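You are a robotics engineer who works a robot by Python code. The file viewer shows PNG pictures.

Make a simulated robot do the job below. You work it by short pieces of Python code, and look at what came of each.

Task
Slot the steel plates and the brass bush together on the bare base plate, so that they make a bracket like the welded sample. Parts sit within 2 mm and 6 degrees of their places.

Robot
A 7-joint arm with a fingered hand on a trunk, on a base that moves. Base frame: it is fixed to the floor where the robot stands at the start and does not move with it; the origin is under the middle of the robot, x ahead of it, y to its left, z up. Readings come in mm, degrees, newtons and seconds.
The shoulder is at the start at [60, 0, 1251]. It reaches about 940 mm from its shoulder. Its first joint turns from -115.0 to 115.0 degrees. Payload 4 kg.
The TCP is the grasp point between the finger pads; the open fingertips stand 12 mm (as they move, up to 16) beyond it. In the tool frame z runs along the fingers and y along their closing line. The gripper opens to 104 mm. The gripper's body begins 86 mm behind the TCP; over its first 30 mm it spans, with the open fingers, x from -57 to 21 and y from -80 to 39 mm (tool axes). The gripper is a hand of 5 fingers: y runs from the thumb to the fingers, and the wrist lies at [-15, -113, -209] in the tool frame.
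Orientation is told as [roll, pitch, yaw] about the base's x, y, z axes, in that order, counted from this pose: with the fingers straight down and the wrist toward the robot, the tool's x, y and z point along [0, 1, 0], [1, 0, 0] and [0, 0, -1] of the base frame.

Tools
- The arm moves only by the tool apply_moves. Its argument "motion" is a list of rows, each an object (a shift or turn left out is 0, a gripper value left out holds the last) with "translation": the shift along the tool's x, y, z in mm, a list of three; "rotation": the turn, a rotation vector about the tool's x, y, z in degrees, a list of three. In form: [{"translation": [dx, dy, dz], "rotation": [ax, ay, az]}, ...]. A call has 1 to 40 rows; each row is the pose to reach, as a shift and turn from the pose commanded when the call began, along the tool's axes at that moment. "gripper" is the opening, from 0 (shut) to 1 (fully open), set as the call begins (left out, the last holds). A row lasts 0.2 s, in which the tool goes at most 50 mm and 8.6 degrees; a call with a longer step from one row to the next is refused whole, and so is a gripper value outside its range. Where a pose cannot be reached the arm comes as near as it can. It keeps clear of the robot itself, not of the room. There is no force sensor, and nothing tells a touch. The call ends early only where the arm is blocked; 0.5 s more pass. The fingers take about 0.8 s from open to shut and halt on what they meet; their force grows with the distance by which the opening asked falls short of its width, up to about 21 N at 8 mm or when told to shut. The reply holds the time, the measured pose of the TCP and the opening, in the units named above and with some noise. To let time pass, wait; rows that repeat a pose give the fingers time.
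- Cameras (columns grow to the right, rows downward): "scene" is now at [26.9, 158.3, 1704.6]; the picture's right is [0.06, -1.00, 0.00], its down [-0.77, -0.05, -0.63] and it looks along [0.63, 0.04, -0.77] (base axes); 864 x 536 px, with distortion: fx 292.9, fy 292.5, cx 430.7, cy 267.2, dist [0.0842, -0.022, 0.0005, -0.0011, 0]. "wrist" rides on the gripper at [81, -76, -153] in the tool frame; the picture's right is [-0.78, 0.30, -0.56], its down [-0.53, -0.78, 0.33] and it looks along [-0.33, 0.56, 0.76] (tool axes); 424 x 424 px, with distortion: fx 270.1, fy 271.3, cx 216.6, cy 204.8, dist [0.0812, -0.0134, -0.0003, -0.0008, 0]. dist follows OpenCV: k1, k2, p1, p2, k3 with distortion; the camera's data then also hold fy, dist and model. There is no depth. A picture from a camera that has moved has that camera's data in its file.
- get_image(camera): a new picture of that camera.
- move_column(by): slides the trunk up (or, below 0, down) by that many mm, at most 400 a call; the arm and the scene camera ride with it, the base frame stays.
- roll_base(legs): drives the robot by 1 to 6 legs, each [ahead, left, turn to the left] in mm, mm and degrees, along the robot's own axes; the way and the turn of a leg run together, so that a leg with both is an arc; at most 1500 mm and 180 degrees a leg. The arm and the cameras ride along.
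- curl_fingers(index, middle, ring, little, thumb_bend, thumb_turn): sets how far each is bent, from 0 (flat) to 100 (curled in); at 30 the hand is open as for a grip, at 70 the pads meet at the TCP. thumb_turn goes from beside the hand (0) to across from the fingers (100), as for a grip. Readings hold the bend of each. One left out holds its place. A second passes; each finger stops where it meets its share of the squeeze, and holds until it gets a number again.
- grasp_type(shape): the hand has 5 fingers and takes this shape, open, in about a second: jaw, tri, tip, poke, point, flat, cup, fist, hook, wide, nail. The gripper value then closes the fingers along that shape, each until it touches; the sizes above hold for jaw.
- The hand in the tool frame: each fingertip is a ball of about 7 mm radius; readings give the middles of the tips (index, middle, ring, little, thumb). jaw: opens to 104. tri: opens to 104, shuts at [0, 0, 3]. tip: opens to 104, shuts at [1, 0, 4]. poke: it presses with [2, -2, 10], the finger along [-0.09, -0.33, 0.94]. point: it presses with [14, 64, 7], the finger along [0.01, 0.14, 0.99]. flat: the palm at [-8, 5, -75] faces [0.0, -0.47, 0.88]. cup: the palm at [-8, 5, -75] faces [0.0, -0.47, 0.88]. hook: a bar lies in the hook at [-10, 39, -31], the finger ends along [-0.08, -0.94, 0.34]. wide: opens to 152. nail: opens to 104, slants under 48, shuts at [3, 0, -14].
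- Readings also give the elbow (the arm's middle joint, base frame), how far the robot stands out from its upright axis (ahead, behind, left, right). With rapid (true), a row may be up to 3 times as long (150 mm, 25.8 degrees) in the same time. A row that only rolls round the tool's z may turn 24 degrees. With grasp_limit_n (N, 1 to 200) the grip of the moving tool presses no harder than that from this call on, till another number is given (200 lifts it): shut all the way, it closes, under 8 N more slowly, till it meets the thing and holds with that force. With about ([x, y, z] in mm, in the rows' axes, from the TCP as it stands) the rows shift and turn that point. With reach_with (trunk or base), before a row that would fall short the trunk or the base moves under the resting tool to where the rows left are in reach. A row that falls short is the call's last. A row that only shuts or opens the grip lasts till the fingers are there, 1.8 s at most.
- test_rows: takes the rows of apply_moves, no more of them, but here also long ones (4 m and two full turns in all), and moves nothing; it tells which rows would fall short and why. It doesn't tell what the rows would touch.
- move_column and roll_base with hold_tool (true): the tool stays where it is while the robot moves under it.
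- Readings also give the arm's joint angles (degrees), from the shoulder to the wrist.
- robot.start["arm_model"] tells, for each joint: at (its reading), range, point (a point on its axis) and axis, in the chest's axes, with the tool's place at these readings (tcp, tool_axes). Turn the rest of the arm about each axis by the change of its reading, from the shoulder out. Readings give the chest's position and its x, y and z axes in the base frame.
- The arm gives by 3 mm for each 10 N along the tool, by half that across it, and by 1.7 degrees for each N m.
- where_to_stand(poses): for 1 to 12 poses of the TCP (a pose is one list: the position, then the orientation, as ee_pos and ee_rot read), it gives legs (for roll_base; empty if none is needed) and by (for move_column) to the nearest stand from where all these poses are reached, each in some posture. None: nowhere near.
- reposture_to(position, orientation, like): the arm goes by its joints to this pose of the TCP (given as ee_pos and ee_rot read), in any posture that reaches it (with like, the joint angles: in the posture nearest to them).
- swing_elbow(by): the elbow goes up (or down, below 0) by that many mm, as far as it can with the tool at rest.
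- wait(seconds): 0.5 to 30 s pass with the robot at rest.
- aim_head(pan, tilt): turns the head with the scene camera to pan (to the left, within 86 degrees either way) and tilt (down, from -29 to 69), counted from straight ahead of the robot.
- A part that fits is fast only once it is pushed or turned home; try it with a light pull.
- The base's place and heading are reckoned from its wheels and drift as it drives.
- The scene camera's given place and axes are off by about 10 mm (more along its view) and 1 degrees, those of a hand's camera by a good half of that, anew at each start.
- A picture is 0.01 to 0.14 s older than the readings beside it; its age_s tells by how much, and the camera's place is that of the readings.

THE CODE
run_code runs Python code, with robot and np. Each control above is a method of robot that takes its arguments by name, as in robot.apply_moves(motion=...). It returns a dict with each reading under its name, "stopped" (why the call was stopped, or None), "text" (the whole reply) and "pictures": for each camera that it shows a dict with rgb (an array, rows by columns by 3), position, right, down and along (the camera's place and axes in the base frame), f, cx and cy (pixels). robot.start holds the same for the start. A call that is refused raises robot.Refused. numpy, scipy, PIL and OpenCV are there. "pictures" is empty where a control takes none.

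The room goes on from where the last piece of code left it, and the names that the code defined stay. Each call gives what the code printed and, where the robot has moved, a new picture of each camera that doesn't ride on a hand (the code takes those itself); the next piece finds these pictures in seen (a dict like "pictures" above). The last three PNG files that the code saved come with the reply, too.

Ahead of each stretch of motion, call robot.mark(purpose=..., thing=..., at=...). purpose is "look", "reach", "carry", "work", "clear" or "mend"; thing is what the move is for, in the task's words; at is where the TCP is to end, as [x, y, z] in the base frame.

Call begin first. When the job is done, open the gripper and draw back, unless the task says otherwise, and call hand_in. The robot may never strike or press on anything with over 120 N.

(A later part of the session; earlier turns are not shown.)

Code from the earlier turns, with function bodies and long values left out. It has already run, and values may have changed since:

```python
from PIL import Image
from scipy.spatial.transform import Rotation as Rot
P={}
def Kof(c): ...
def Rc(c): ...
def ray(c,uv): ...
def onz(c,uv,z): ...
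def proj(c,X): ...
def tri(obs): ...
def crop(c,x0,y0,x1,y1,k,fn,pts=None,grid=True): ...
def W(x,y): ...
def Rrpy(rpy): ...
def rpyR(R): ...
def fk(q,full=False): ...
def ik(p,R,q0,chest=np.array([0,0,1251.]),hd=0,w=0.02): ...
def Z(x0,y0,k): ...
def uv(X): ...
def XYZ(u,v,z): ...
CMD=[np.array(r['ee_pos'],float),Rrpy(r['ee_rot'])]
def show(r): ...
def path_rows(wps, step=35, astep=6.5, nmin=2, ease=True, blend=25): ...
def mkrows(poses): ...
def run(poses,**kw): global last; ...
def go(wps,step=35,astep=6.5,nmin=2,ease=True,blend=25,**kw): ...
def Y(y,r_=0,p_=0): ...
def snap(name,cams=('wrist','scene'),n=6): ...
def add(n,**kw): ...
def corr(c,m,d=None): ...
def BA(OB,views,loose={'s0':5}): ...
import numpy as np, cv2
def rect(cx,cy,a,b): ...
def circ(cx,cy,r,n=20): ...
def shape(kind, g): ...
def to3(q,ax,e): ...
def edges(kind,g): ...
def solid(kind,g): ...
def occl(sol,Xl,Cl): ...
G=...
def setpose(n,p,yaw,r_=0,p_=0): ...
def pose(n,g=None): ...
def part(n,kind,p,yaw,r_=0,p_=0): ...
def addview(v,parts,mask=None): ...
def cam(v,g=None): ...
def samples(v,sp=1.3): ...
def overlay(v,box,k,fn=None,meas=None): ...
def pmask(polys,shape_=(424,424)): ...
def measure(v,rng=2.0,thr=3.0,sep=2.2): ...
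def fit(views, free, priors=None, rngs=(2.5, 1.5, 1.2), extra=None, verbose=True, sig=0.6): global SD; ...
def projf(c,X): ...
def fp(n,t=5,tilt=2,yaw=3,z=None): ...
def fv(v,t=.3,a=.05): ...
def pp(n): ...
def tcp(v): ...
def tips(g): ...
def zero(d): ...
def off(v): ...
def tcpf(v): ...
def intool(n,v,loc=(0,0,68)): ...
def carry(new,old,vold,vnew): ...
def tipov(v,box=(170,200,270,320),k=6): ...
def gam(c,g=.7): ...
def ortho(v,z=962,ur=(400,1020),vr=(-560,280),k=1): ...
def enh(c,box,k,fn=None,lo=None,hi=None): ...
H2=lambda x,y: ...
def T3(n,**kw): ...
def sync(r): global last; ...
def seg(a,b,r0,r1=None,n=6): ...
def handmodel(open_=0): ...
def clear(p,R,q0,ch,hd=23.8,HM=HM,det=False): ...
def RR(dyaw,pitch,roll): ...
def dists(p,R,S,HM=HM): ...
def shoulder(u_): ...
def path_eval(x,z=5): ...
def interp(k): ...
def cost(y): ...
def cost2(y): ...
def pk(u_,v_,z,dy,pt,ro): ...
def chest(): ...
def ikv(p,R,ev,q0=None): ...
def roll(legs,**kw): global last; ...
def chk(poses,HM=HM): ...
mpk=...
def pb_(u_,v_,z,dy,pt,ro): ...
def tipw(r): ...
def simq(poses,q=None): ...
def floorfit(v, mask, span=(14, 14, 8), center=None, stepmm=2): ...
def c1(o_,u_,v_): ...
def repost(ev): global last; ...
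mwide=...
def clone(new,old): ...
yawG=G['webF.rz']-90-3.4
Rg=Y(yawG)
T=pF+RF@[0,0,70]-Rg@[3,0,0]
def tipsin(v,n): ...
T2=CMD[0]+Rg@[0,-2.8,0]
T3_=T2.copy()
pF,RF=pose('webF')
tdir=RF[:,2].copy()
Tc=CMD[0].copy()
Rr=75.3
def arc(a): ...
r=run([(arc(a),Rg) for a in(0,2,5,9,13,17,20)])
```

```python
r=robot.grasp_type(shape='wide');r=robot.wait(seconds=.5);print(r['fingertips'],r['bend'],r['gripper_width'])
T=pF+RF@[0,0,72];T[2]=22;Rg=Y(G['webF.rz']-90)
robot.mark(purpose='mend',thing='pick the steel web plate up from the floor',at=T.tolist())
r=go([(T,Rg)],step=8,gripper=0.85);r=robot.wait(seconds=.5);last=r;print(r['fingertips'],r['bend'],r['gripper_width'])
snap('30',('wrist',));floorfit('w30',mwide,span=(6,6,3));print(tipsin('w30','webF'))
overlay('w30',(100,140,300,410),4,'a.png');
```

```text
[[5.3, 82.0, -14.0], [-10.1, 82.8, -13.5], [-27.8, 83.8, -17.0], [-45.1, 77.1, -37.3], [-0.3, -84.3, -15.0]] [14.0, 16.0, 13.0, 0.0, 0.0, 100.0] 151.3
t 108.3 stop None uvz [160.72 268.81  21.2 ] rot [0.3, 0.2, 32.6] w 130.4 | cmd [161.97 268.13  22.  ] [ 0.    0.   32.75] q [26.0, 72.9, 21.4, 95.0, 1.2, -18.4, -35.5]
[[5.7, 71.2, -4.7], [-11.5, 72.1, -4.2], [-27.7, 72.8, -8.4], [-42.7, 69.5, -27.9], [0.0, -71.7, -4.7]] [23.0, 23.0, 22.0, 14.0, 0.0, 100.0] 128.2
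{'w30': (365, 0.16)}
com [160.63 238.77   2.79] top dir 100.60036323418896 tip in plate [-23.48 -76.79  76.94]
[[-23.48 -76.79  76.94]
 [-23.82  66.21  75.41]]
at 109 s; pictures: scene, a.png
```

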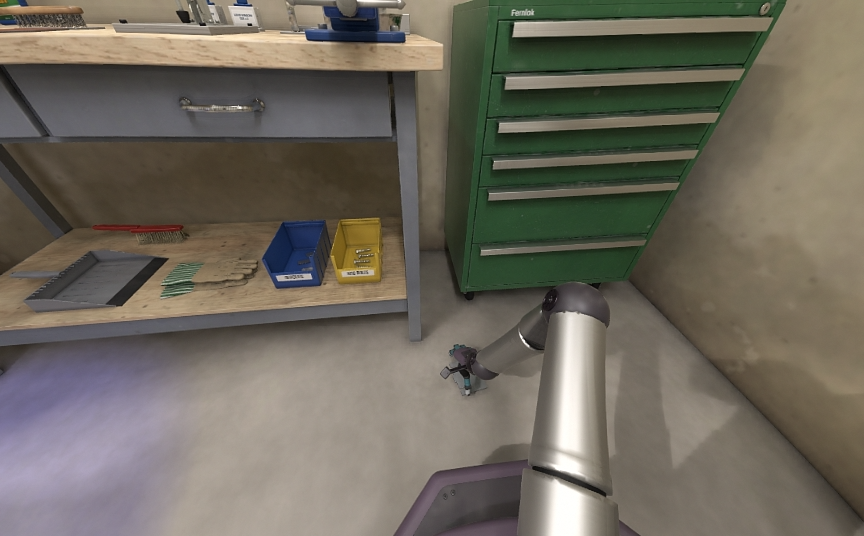

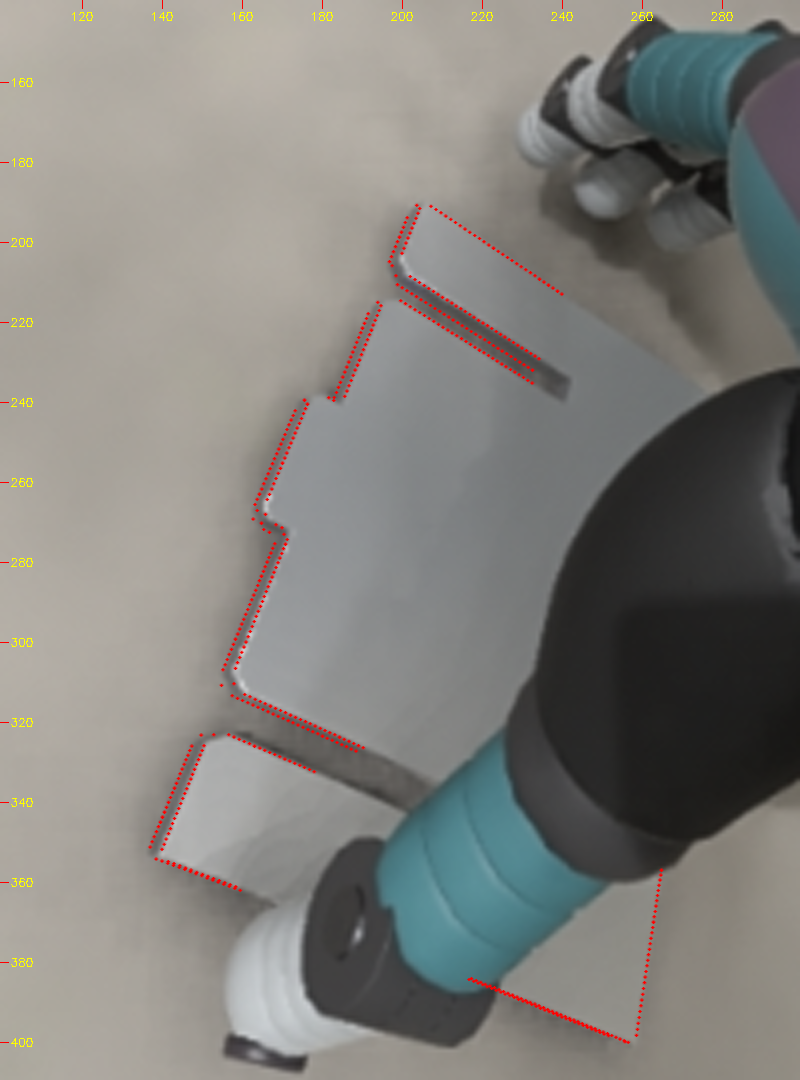

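```python
def pinchpose(ti,tt,A_,B_,Rnom):
    # tool pose that puts tool points ti,tt on the line A_-B_ (mid on mid), nearest to Rnom
    a=Rnom@(ti-tt);b=A_-B_;a/=np.linalg.norm(a);b=b/np.linalg.norm(b);ax=np.cross(a,b)
    R=Rot.from_rotvec(ax/ (np.linalg.norm(ax)+1e-12)*np.arcsin(np.linalg.norm(ax))).as_matrix()@Rnom
    return (A_+B_)/2-R@(ti+tt)/2,R
pF,RF=pose('webF');ZL=70
A_=pF+RF@[0,-67,ZL];B_=pF+RF@[0,67,ZL];A_[2]=B_[2]=20
Rn=Rrpy([-30,0,G['webF.rz']-90])
T,Rg=pinchpose(np.array([5.7,69,-3.4]),np.array([0,-69,-3.2]),A_,B_,Rn)
r=go([(T,Rg)],step=10,astep=6,gripper=0.82);r=robot.wait(seconds=.5);last=r;print(r['fingertips'],r['bend'],r['gripper_width'])
snap('31',('wrist',));floorfit('w31',mwide,span=(4,4,1.5));print(tipsin('w31','webF'),G['w31_2'])
overlay('w31',(100,140,300,410),4,'a.png');
```

```text
t 110.7 stop None uvz [155.08 261.12  17.9 ] rot [-29.6, -1.2, 32.1] w 124.4 | cmd [156.48 260.26  18.57] [-29.98  -1.11  32.01] q [-5.7, 73.2, -0.4, 97.5, 34.3, -39.1, -49.2]
[[6.0, 69.0, -3.6], [-11.2, 70.0, -2.0], [-28.3, 71.1, -6.9], [-42.8, 66.0, -25.6], [0.0, -69.6, -3.7]] [25.0, 24.0, 23.0, 17.0, 1.0, 100.0] 124.4
{'w31': (389, 0.19)}
com [161.66 238.26   2.79] top dir 100.70946926671839 tip in plate [-17.41 -67.65  71.32]
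[[-17.41 -67.65  71.32]
 [-17.8   71.08  71.11]] -0.6253331742982562
at 111 s; pictures: scene, a.png
```

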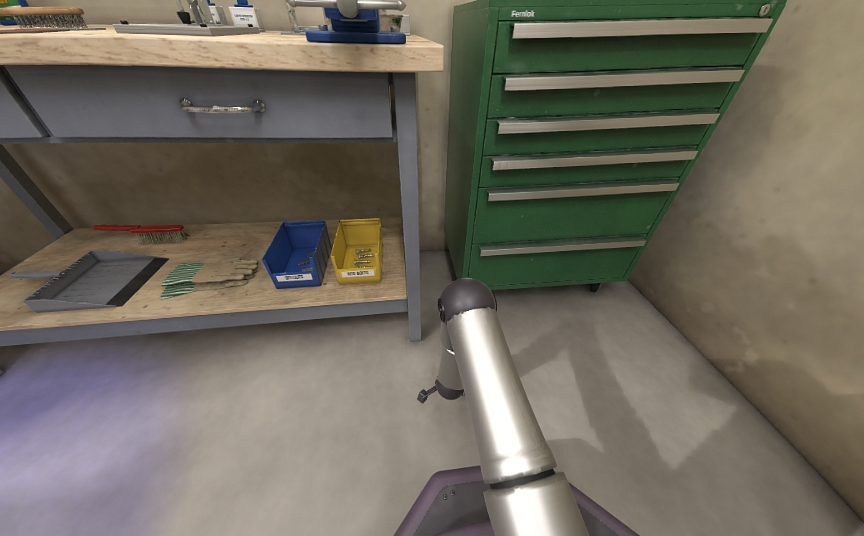

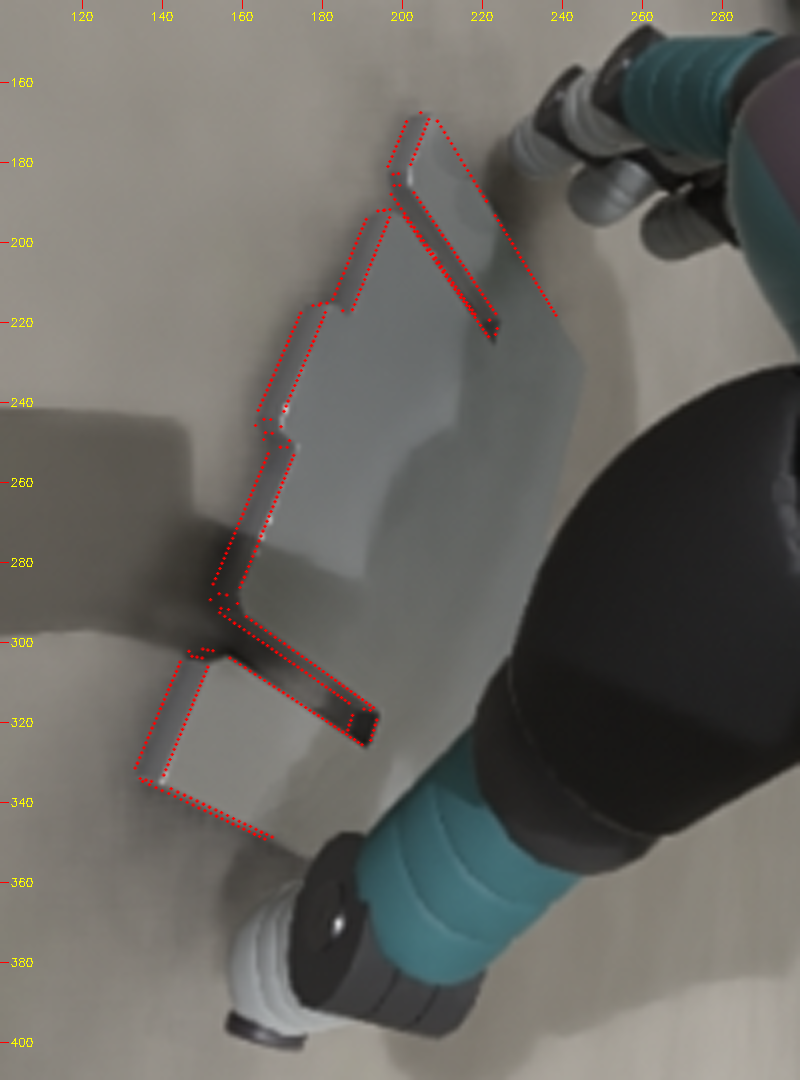

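```python
pF,RF=pose('webF');T=CMD[0]-1.6*RF[:,1]
r=run([(T-[0,0,d],Rg) for d in(3,8,12,14.5,15.5,15.5)]);print(r['fingertips'])
r=run([(CMD[0],Rg)]*3,gripper=0.71);print(r['fingertips'],r['bend'],r['gripper_width'])
snap('32',('wrist',));floorfit('w32',mwide,span=(4,4,1.5));print(tipsin('w32','webF'),G['w32_2'])
pF,RF=pose('webF');tdir=RF[:,2].copy();Tc=CMD[0]+[0,0,3];Rr=78
robot.mark(purpose='mend',thing='stand the steel web plate up',at=arc(15).tolist())
r=run([(arc(a),Rg) for a in(0,2,4.5,8,11,13.5,15)]);print(r['fingertips'],r['bend'],r['gripper_width'])
snap('33',('wrist',))
Image.fromarray(np.hstack([enh(P['w32'],(100,140,300,410),4),enh(P['w33'],(100,140,300,410),4)])).save('a.png')
```

```text
t 112.5 stop None uvz [158.17 261.19   5.4 ] rot [-29.8, -1.2, 32.1] w 124.3 | cmd [158.06 260.56   3.07] [-29.98  -1.11  32.01] q [-5.8, 75.5, -0.5, 95.6, 34.2, -39.4, -48.9]
[[6.0, 69.0, -3.6], [-11.2, 70.0, -2.0], [-28.3, 71.1, -6.9], [-42.8, 66.0, -25.6], [-0.6, -70.8, -3.8]]
t 113.8 stop None uvz [157.99 262.03   6.3 ] rot [-29.8, -1.3, 32.1] w 110.1 | cmd [158.06 260.56   3.07] [-29.98  -1.11  32.01] q [-5.9, 75.3, -0.5, 95.7, 34.6, -39.4, -49.0]
[[5.3, 63.8, -0.4], [-11.6, 59.1, 2.3], [-27.9, 56.6, 0.2], [-43.0, 54.7, -18.0], [-2.2, -63.8, -1.3]] [27.0, 30.0, 32.0, 34.0, 22.0, 98.0] 110.1
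{'w32': (379, 0.19)}
com [161.78 237.43   2.79] top dir 100.82771308304346 tip in plate [ -4.21 -64.55  70.21]
[[ -4.21 -64.55  70.21]
 [ -5.98  63.26  69.13]] 0.8547028897318231
t 115.6 stop None uvz [159.11 256.09  24.5 ] rot [-29.8, -1.1, 32.2] w 106.7 | cmd [158.75 256.93  26.12] [-29.98  -1.11  32.01] q [-5.6, 72.2, -1.0, 97.8, 34.2, -38.1, -49.2]
[[5.9, 59.4, 2.4], [-11.2, 61.5, 2.5], [-27.7, 62.6, -0.5], [-42.8, 58.5, -21.0], [0.2, -60.5, 0.2]] [29.0, 29.0, 29.0, 29.0, 35.0, 97.0] 106.7
at 116 s; pictures: scene, a.png
```

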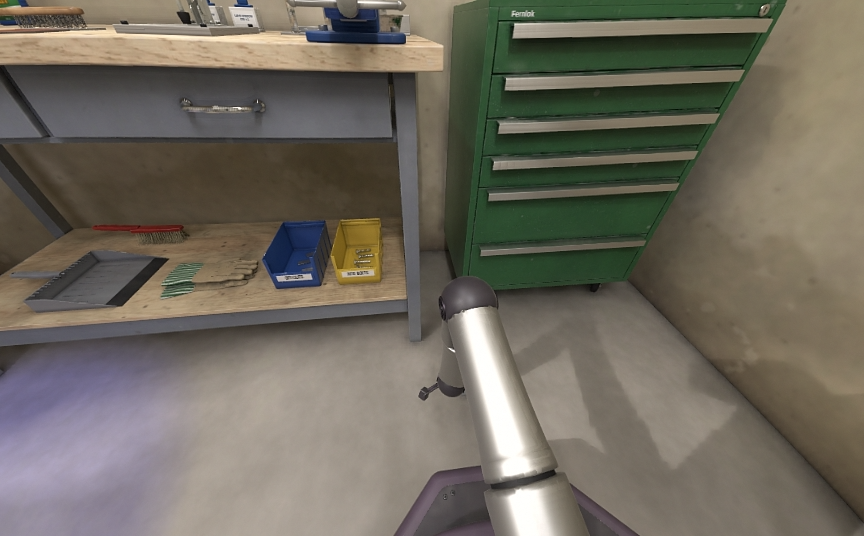

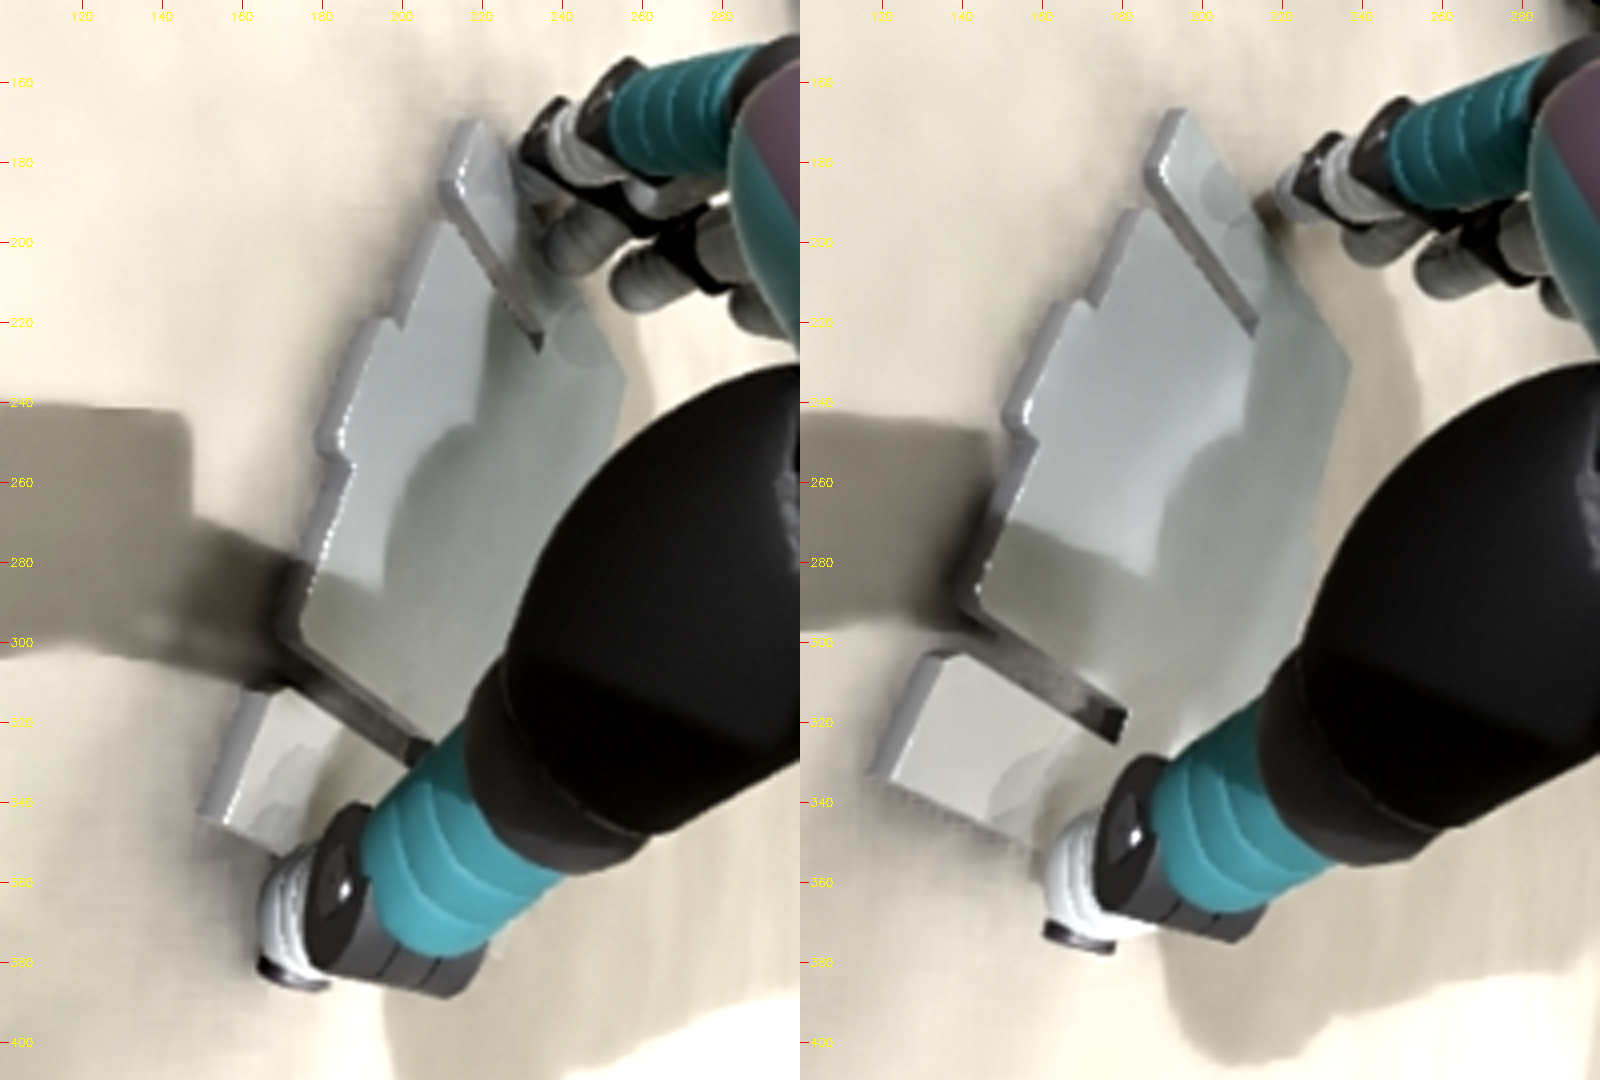

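```python
floorfit('w33',mwide,span=(6,6,3));pF,RF=pose('webF')
A_=pF+RF@[0,-67,72];B_=pF+RF@[0,67,72];A_[2]=B_[2]=18
Rn=Rrpy([-2,0,G['webF.rz']-90])
T,Rg=pinchpose(np.array([0,69,-2.8]),np.array([0,-69,-3.3]),A_,B_,Rn)
robot.mark(purpose='mend',thing='pick the steel web plate up from the floor',at=(T-[0,0,13]).tolist())
r=go([(T,Rg)],step=10,astep=6,gripper=0.82);r=robot.wait(seconds=.5);last=r;print(r['fingertips'],r['bend'],r['gripper_width'])
snap('34',('wrist',));floorfit('w34',mwide,span=(4,4,1.5))
def tipsin(v,n):
    p,R=tcpf(v);pn,Rn=pose(n);return (p+np.array(P[v]['rd']['fingertips'])[[0,1,2,4]]@R.T-pn)@Rn
print(tipsin('w34','webF'),G['w34_2'])
enh(P['w34'],(140,330,230,420),10,'a.png');
```

```text
{'w33': (416, 0.18)}
com [161.82 238.42   2.79] top dir 100.57862302777448 tip in plate [-19.2  -60.14  64.42]
t 117.5 stop None uvz [155.73 266.62  16.2 ] rot [-1.9, -0.1, 34.2] w 120.1 | cmd [156.71 265.84  14.95] [-2.   -0.21 34.09] q [24.4, 73.5, 19.4, 95.3, -1.2, -20.5, -34.5]
[[6.0, 67.9, -0.4], [-11.0, 70.5, -1.9], [-27.8, 70.1, -6.2], [-42.5, 64.9, -25.0], [0.6, -70.0, -3.8]] [23.0, 24.0, 23.0, 19.0, 0.0, 100.0] 120.1
{'w34': (361, 0.13)}
com [161.07 239.16   2.79] top dir 100.58982592686921 tip in plate [-13.25 -68.33  78.03]
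[[-13.25 -68.33  78.03]
 [-15.33 -70.95  61.1 ]
 [-20.19 -70.57  44.45]
 [-16.68  69.57  72.57]] -0.43434045952598926
at 118 s; pictures: scene, a.png
```

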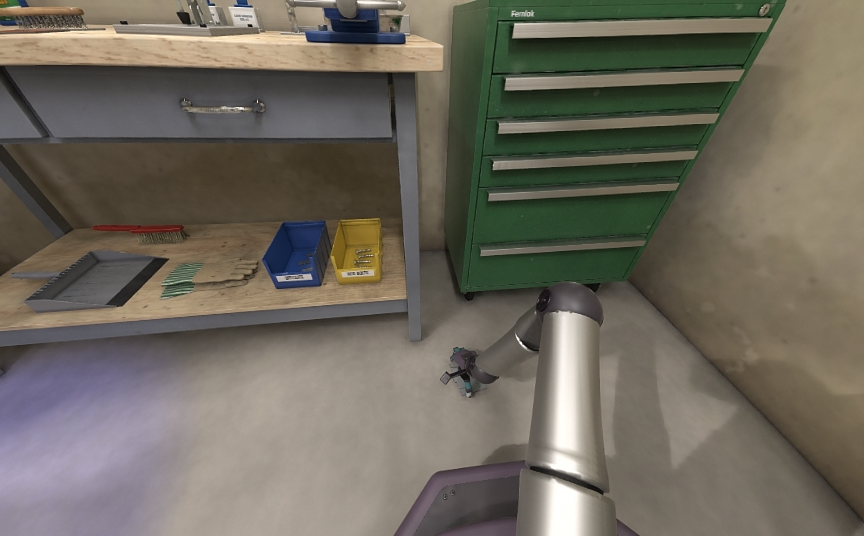

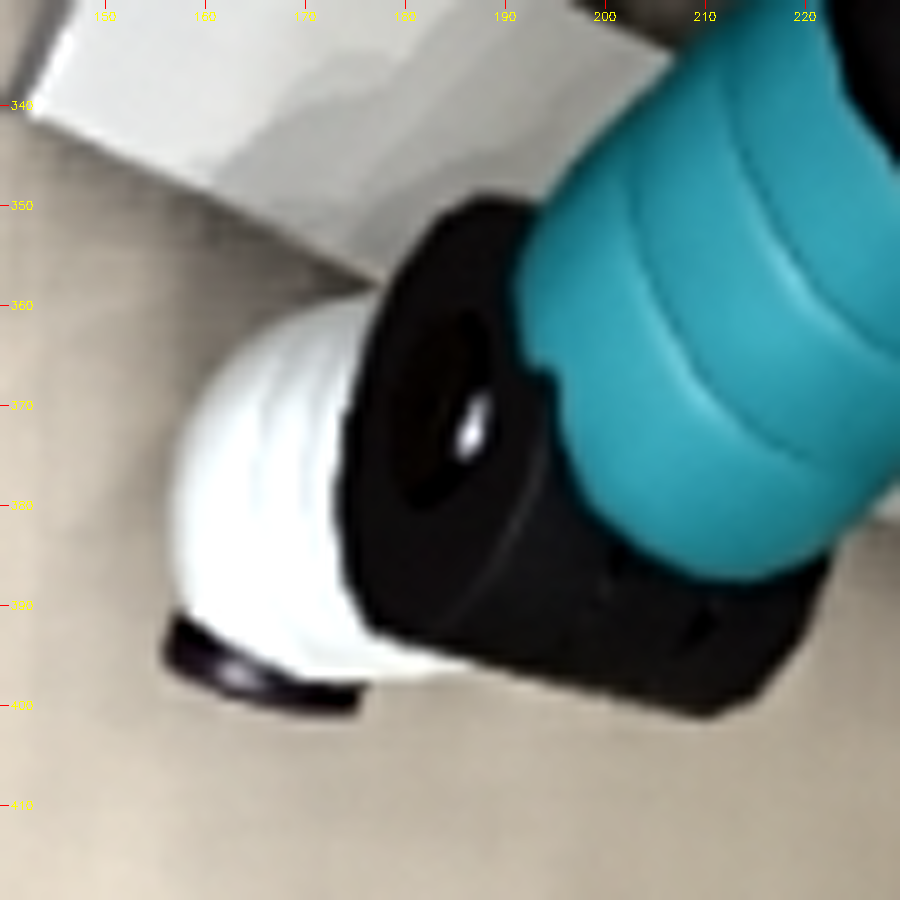

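```python
pF,RF=pose('webF');Rg=Rot.from_rotvec(RF[:,2]*np.radians(.5)*np.sign(np.cross(RF[:,2],RF[:,1])[2])*-1).as_matrix()@CMD[1];print(rpyR(Rg))
T=CMD[0].copy()
r=run([(T-[0,0,d],Rg) for d in(3,8,12,15,16.5,16.5)]);print(r['fingertips'])
r=run([(CMD[0],Rg)]*3,gripper=0.735);print(r['fingertips'],r['bend'],r['gripper_width'])
snap('35',('wrist',));floorfit('w35',mwide,span=(4,4,1.5));print(tipsin('w35','webF'),G['w35_2'])
pF,RF=pose('webF');piv=pF+RF@[0,0,-7];piv[2]=0;axp=np.cross(RF[:,2],[0,0,1.]);Tc=CMD[0].copy();Tc[2]=(r['ee_pos'][2]+tcp('w35')[0][2])/2
def tilt(a,fr_=1):
    Q=Rot.from_rotvec(axp*np.radians(a)).as_matrix();return piv+Q@(Tc-piv),Rot.from_rotvec(axp*np.radians(a*fr_)).as_matrix()@Rg
robot.mark(purpose='mend',thing='stand the steel web plate up',at=tilt(12)[0].tolist())
r=run([tilt(a) for a in(0,1.5,3.5,6,9,11,12)]);print(r['fingertips'],r['bend'],r['gripper_width'])
snap('36',('wrist',))
Image.fromarray(np.hstack([enh(P['w35'],(100,140,300,410),4),enh(P['w36'],(100,140,300,410),4)])).save('a.png')
```

```text
[-2.   -0.71 34.09]
t 119.9 stop None uvz [156.12 266.01   2.  ] rot [-1.6, -0.8, 34.1] w 128.0 | cmd [156.71 265.84  -1.55] [-2.   -0.71 34.09] q [25.2, 75.9, 20.0, 94.0, -2.7, -21.7, -34.4]
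[[6.3, 66.7, -1.8], [-11.6, 69.4, -4.1], [-27.8, 70.1, -6.2], [-42.5, 65.8, -24.5], [0.6, -70.0, -3.8]]
t 121.1 stop None uvz [157.42 265.23   4.9 ] rot [-1.7, -0.5, 34.2] w 121.1 | cmd [156.71 265.84  -1.55] [-2.   -0.71 34.09] q [24.8, 75.4, 19.6, 94.1, -2.1, -21.2, -34.3]
[[6.0, 65.3, -1.5], [-10.9, 67.9, -2.4], [-28.4, 64.6, -2.4], [-43.3, 60.0, -20.8], [0.0, -66.0, -2.5]] [29.0, 26.0, 27.0, 26.0, 11.0, 98.0] 121.1
{'w35': (336, 0.17)}
com [160.17 239.     2.79] top dir 101.20070483769798 tip in plate [ -4.41 -67.3   77.47]
[[ -4.41 -67.3   77.47]
 [ -5.84 -69.72  60.58]
 [ -6.35 -66.24  43.12]
 [ -4.74  64.06  72.82]] 0.24998392841769976
t 123.0 stop None uvz [155.94 263.58  20.9 ] rot [10.0, -0.6, 34.0] w 111.9 | cmd [157.25 263.14  21.16] [10.   -0.56 33.95] q [39.6, 78.9, 32.0, 92.3, -13.1, -9.9, -32.4]
[[5.7, 62.4, -0.6], [-11.2, 63.0, 2.6], [-27.5, 64.1, -2.1], [-42.7, 61.7, -22.3], [-0.5, -63.5, 0.0]] [29.0, 28.0, 27.0, 26.0, 38.0, 97.0] 111.9
at 123 s; pictures: scene, a.png
```

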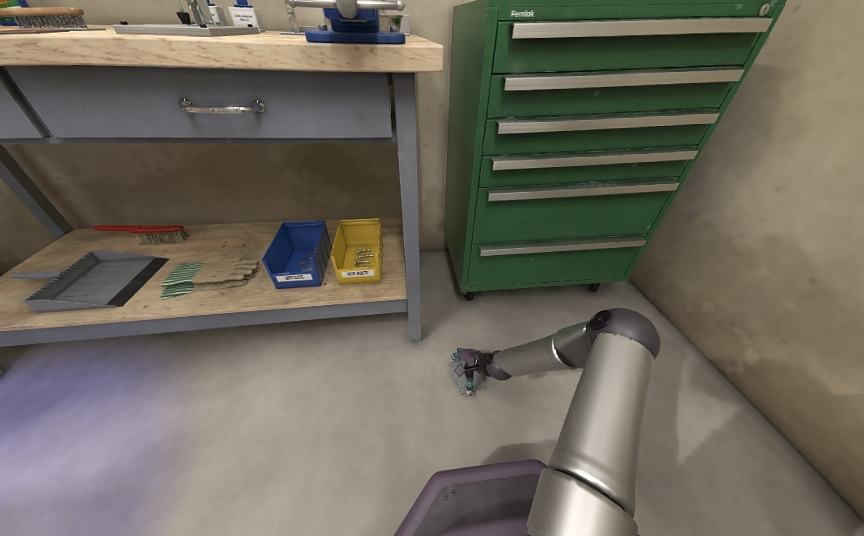

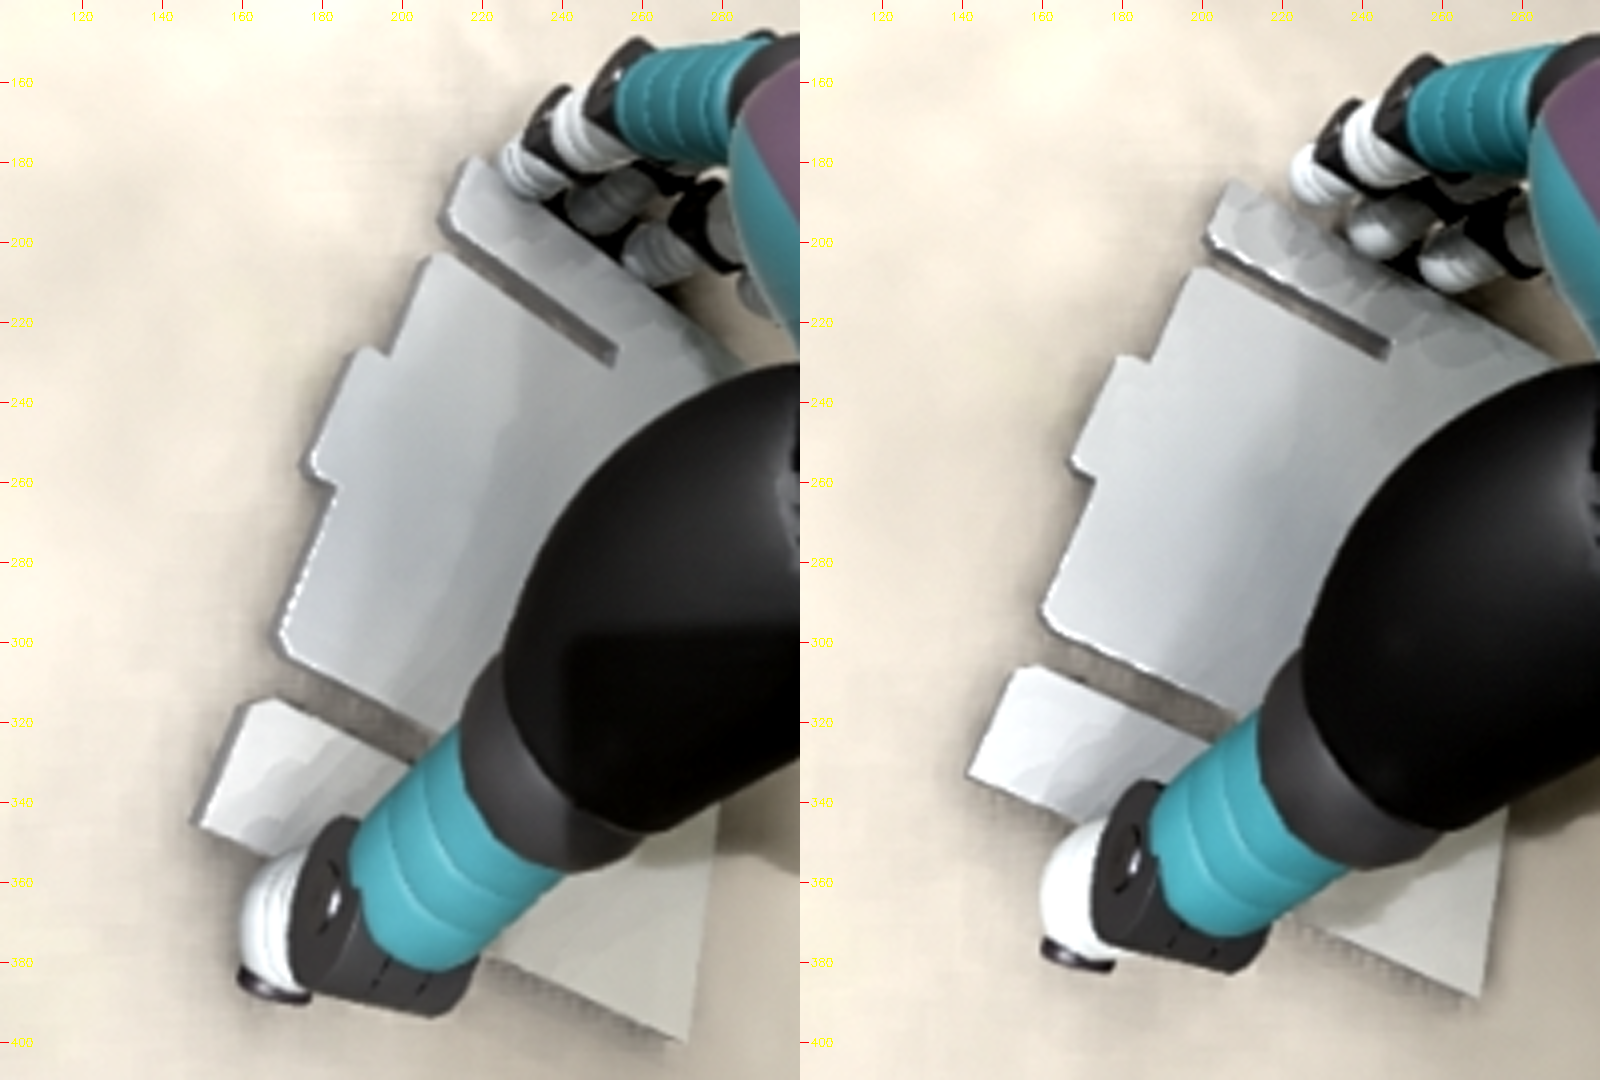

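```python
floorfit('w36',mwide,span=(6,6,3));pF,RF=pose('webF');h0=G['webF.rz']-90-23.5
c0=uv(pF+RF@[0,0,46]);c0[2]=0
def wp(u_,v_,z,h): return XYZ(u_,v_,z),Rrpy([0,-.5,h+23.5])
ps0=path_rows([wp(c0[0],c0[1]+10,18,h0),wp(c0[0],c0[1],15,h0),wp(c0[0],c0[1],6.3,h0)],step=10,blend=4)
Rarc=(238-c0[0])/(1-np.sin(np.radians(h0)));W_=[]
for h in np.linspace(h0,90,9)[1:]:
    W_.append(wp(c0[0]+Rarc*(np.sin(np.radians(h))-np.sin(np.radians(h0))),c0[1]+Rarc*(np.cos(np.radians(h0))-np.cos(np.radians(h))),6.3,h))
W_.append(wp(238,408,6.3,90))
print([uv(w[0]).round(0) for w in W_]);chk(W_);print(simq(ps0+W_))
print('leg',uv(onz(cam('w26'),[W(331,172),W(269,110)],0)))
```

```text
{'w36': (203, 0.15)}
com [165.22 238.94   2.79] top dir 100.46854541129382 tip in plate [-21.21 -58.56  75.24]
[array([180., 245.,   6.]), array([194., 252.,   6.]), array([206., 261.,   6.]), array([217., 272.,   6.]), array([226., 284.,   6.]), array([233., 298.,   6.]), array([237., 313.,   6.]), array([238., 329.,   6.]), array([238., 408.,   6.])]
{'legF': 23, 'rail': 35, 'floor': 35}
(array([ 19. , 104.3,  67.2,  38. , -38.6,  58.4, -91.2]), [array([-92.,  92., 525.]), array([-75., 124., 540.]), array([-71., 132., 542.]), array([-72., 127., 535.]), array([-71., 127., 532.]), array([-82., 101., 513.]), array([-95.,  77., 485.]), array([-105.,   63.,  450.]), array([-106.,   64.,  420.]), array([-99.,  76., 397.]), array([-87.,  96., 381.]), array([-73., 122., 370.]), array([-59., 153., 362.]), array([-45., 186., 364.])])
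leg [[325.38 383.32   0.  ]
 [324.27 424.76   0.  ]]
at 123 s; pictures: none, as the robot has not moved
```

```python
robot.mark(purpose='mend',thing='slide the steel web plate to the bench leg',at=wp(c0[0],c0[1],15,h0)[0].tolist())
r=go([wp(c0[0],c0[1],15,h0)],step=12,gripper=.86)
snap('37',('wrist',));floorfit('w37',mwide,span=(8,8,3));print(tipsin('w37','webF'))
overlay('w37',(80,140,300,410),4,'a.png');
```

```text
t 124.1 stop None uvz [163.88 240.72  14.4 ] rot [0.3, -0.3, 34.0] w 130.5 | cmd [164.86 240.91  15.  ] [ 0.   -0.5  33.97] q [30.6, 75.1, 22.4, 92.5, -7.7, -16.1, -32.8]
{'w37': (247, 0.11)}
com [165.11 238.67   2.79] top dir 100.5252492794684 tip in plate [-19.14 -71.57  53.51]
[[-19.14 -71.57  53.51]
 [-17.03 -70.97  35.62]
 [-20.73 -73.14  19.  ]
 [-18.75  72.94  47.2 ]]
at 124 s; pictures: scene, a.png
```

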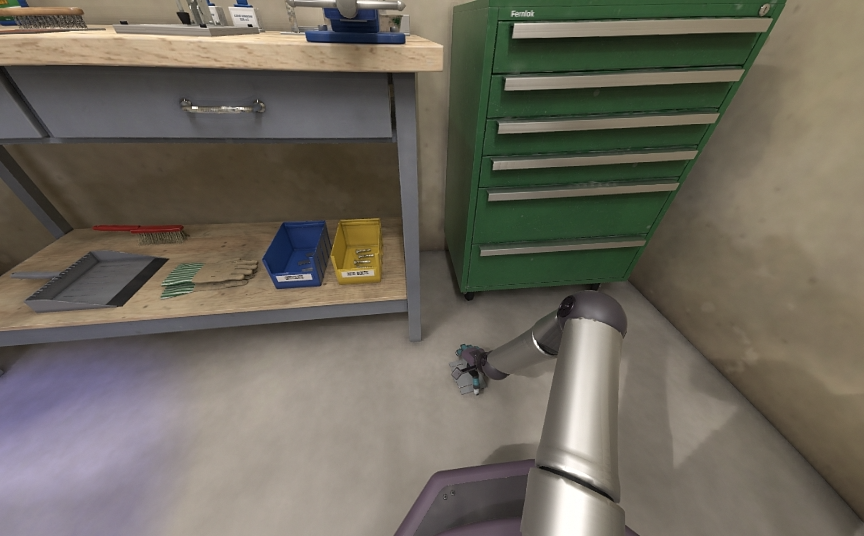

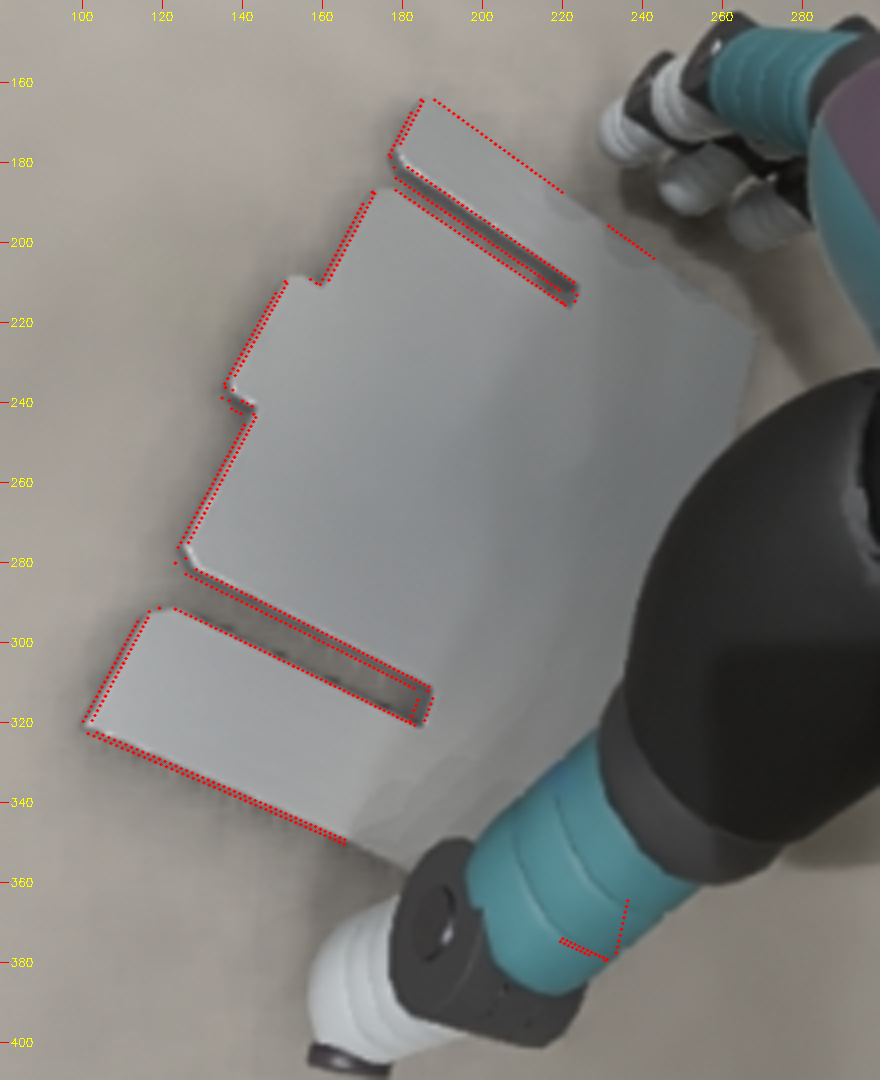

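```python
r=go([wp(c0[0],c0[1],4.8,h0)],step=6)
r=run([(CMD[0],CMD[1])]*2,gripper=0.75);print(r['fingertips'])
W2=[(np.r_[p[:2],4.6],R) for p,R in W_[:4]]
robot.mark(purpose='mend',thing='slide the steel web plate to the bench leg',at=W2[-1][0].tolist())
r=go(W2,step=12,astep=5,blend=5);print(r['fingertips'])
snap('38',('wrist',))
clone('tmp','webF');carry('webF','tmp','w37','w37')
addview('w38',['webF'],mwide);carry('webF','tmp','w37','w38');e=pose('webF');setpose('webF',np.r_[e[0][:2],2.8],np.degrees(np.arctan2(e[1][1,2],e[1][0,2])),0,90)
floorfit('w38',mwide,span=(12,12,12));print(tipsin('w38','webF'))
overlay('w38',(80,140,300,410),4,'a.png');
```

```text
t 125.0 stop None uvz [164.   241.76   4.2 ] rot [0.3, -0.3, 34.0] w 130.5 | cmd [164.86 240.91   4.8 ] [ 0.   -0.5  33.97] q [30.3, 76.7, 22.2, 91.3, -8.1, -16.6, -32.9]
t 126.5 stop None uvz [165.14 241.37   5.9 ] rot [0.2, -1.0, 34.1] w 115.0 | cmd [164.86 240.91   4.8 ] [ 0.   -0.5  33.97] q [30.6, 76.6, 22.5, 91.6, -8.4, -17.2, -33.0]
[[6.2, 64.5, 0.7], [-10.6, 67.4, -0.8], [-27.9, 62.4, -2.4], [-43.3, 56.0, -19.8], [0.1, -65.1, -2.1]]
t 129.3 stop None uvz [217.38 272.74   8.2 ] rot [0.1, 0.0, 73.3] w 115.1 | cmd [217.32 271.63   4.6 ] [ 0.   -0.5  73.73] q [41.0, 93.3, 50.6, 67.5, -34.7, 24.3, -61.0]
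[[7.0, 63.2, -0.8], [-11.4, 65.7, 1.0], [-28.3, 65.2, -2.2], [-43.2, 61.4, -22.8], [0.1, -68.8, -3.0]]
solution.py:74: UserWarning: Gimbal lock detected. Setting third angle to zero since it is not possible to uniquely determine all angles.
{'w38': (59, 0.5)}
com [224.14 268.53   2.8 ] top dir 128.19985206120995 tip in plate [ -6.16 -57.86  68.78]
[[ -6.16 -57.86  68.78]
 [ -4.37 -63.99  51.25]
 [ -7.59 -66.88  34.59]
 [ -8.35  70.09  35.6 ]]
at 129 s; pictures: scene, a.png
```

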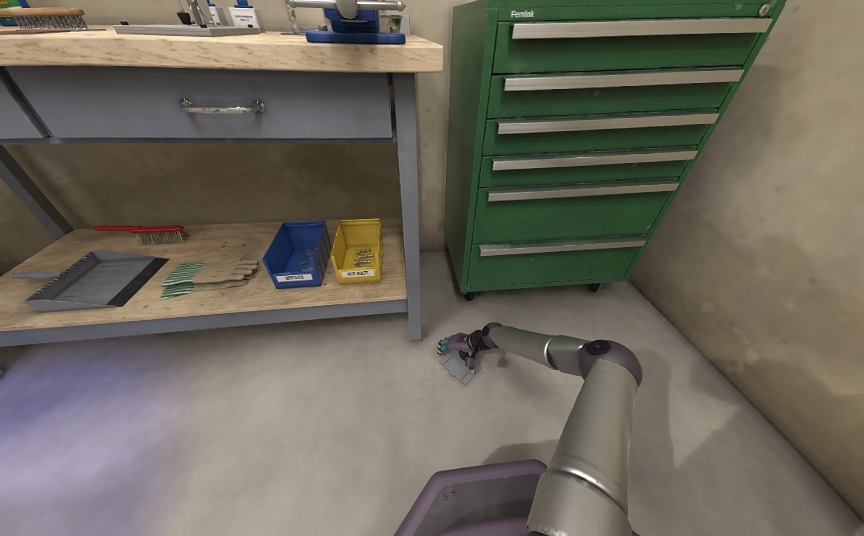

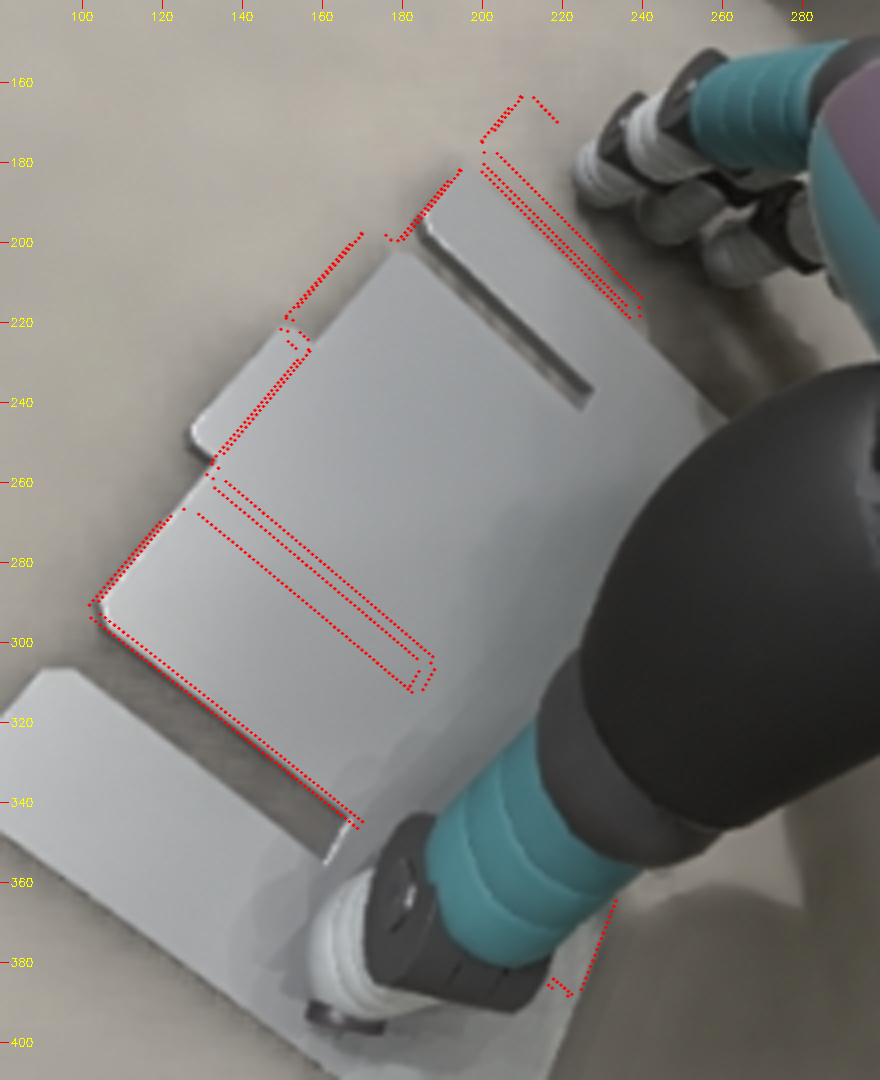

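```python
pF,RF=pose('webF');floorfit('w38',mwide,span=(8,8,3),center=pF+RF@[0,23,0]);print(tipsin('w38','webF'))
pF,RF=pose('webF');sp=uv(pF+RF@[0,-40,50]);print(sp)
robot.mark(purpose='mend',thing='slide the steel web plate to the bench leg',at=XYZ(sp[0],sp[1],10).tolist())
O5=(25,0,-5)
r=go([(CMD[0]+[0,0,25],CMD[1]),pb_(sp[0],sp[1],36,*O5)],step=20,blend=8)
r=robot.grasp_type(shape='poke');r=robot.wait(seconds=.5);last=r;print(r['fingertips'])
snap('39',('wrist',));floorfit('w39',mpk,span=(6,6,3));overlay('w39',(60,140,300,410),4,'a.png');
```

```text
{'w38': (316, 0.1)}
com [205.86 253.79   2.8 ] top dir 128.33813433675766 tip in plate [ -6.68 -81.4   68.87]
[[ -6.68 -81.4   68.87]
 [ -4.9  -87.49  51.32]
 [ -8.11 -90.34  34.66]
 [ -8.87  46.63  36.  ]]
[233.51 283.3    2.8 ]
t 131.3 stop None uvz [235.78 280.44  36.6 ] rot [-4.5, 0.0, 48.7] w 114.8 | cmd [236.22 281.04  38.49] [-5.   0.  48.5] q [23.2, 75.6, 23.8, 79.3, -20.8, -3.1, -28.9]
[[2.6, -0.4, 3.3], [-9.4, -3.9, -46.3], [-24.5, -7.2, -55.1], [-37.8, -8.4, -62.2], [7.1, -2.6, -41.2]]
{'w39': (470, 0.15)}
com [203.22 255.89   2.8 ] top dir 128.50031506285387 tip in plate [-32.29 -41.04  46.79]
at 133 s; pictures: scene, a.png
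```

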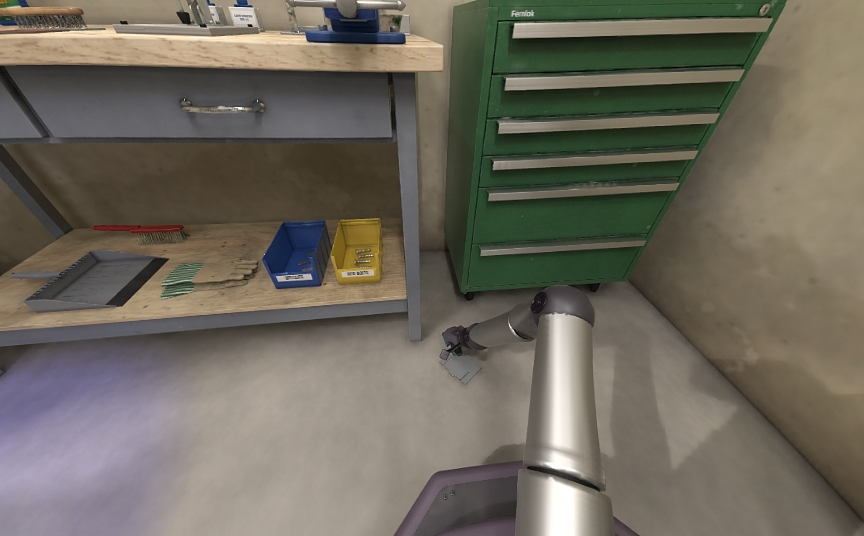

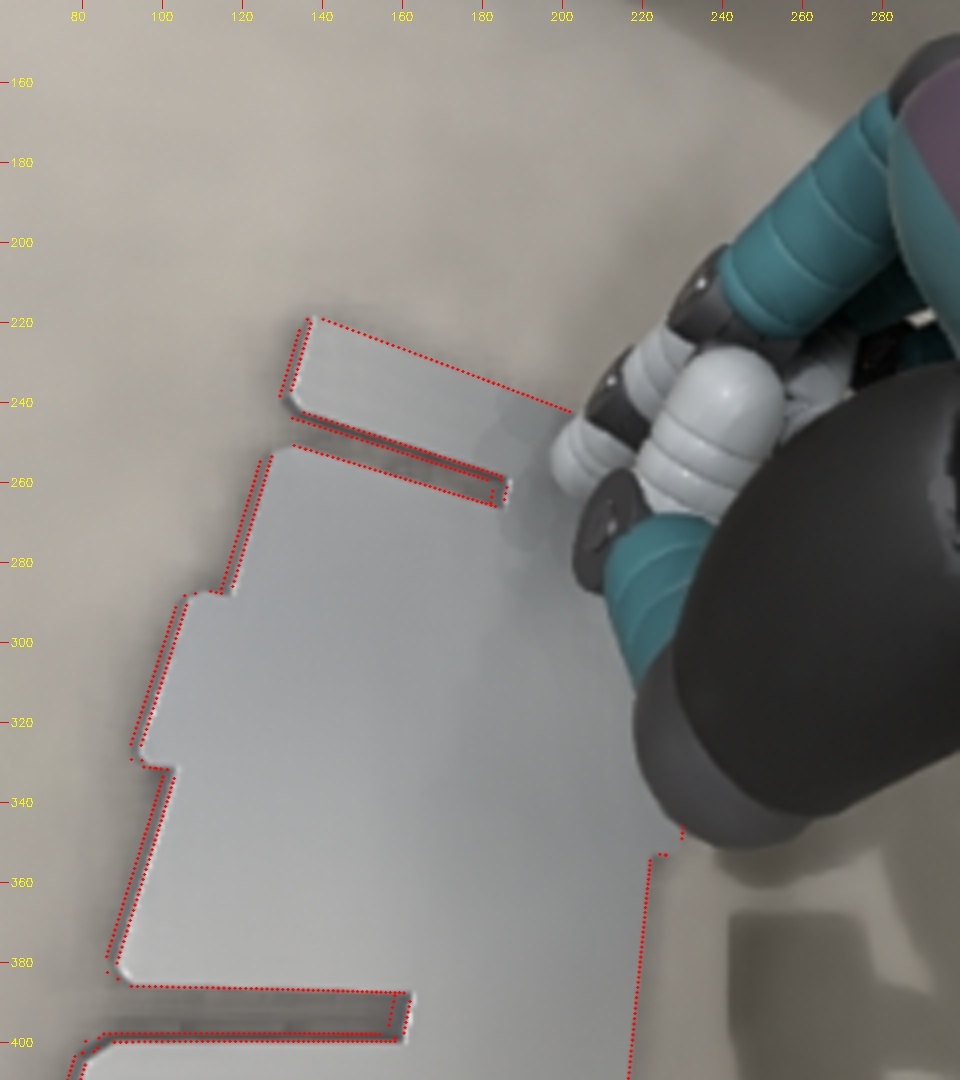

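```python
TIP=np.array([2.6,-.4,3.3]);pF,RF=pose('webF')
T=CMD[0]+RF@[0,1.5,2.7];t0_=uv(T+CMD[1]@TIP);zp=t0_[2]-28.5;print(t0_,zp)
r=go([(T-[0,0,10],CMD[1]),pb_(t0_[0],t0_[1],zp,*O5)],step=9,blend=3)
W_=[pb_(t0_[0]+14,t0_[1]+16,zp,*O5),pb_(t0_[0]+27,t0_[1]+48,zp,28,0,-5),pb_(t0_[0]+27,t0_[1]+88,zp,32,0,-5)];chk(W_)
r=go(W_,step=9,blend=10);print(tipw(r))
snap('40',('wrist',));G['webF.rz']+=27;floorfit('w40',mpk,span=(20,20,18),center=XYZ(t0_[0]+27,t0_[1]+88,0)+pose('webF')[1]@[0,42,-62]);overlay('w40',(60,140,300,424),4,'a.png');
```

```text
[232.03 284.14  34.97] 6.473910426297202
t 134.7 stop None uvz [233.88 282.58  12.7 ] rot [-4.7, -0.1, 48.9] w 0.0 | cmd [233.37 282.22   9.99] [-5.   0.  48.5] q [22.7, 79.1, 23.4, 77.3, -21.3, -4.8, -29.3]
{'legF': 18, 'floor': 38}
t 138.1 stop None uvz [261.56 368.57  14.8 ] rot [-5.0, -0.3, 55.2] w 0.0 | cmd [260.59 370.4    9.99] [-5.   0.  55.5] q [12.7, 81.3, 23.4, 69.8, -20.4, -0.8, -28.5]
[262.71 370.55  11.1 ]
{'w40': (592, 0.2)}
com [243.33 335.03   2.8 ] top dir 138.03585845398084 tip in plate [ -8.26 -38.15  52.1 ]
at 138 s; pictures: scene, a.png
```

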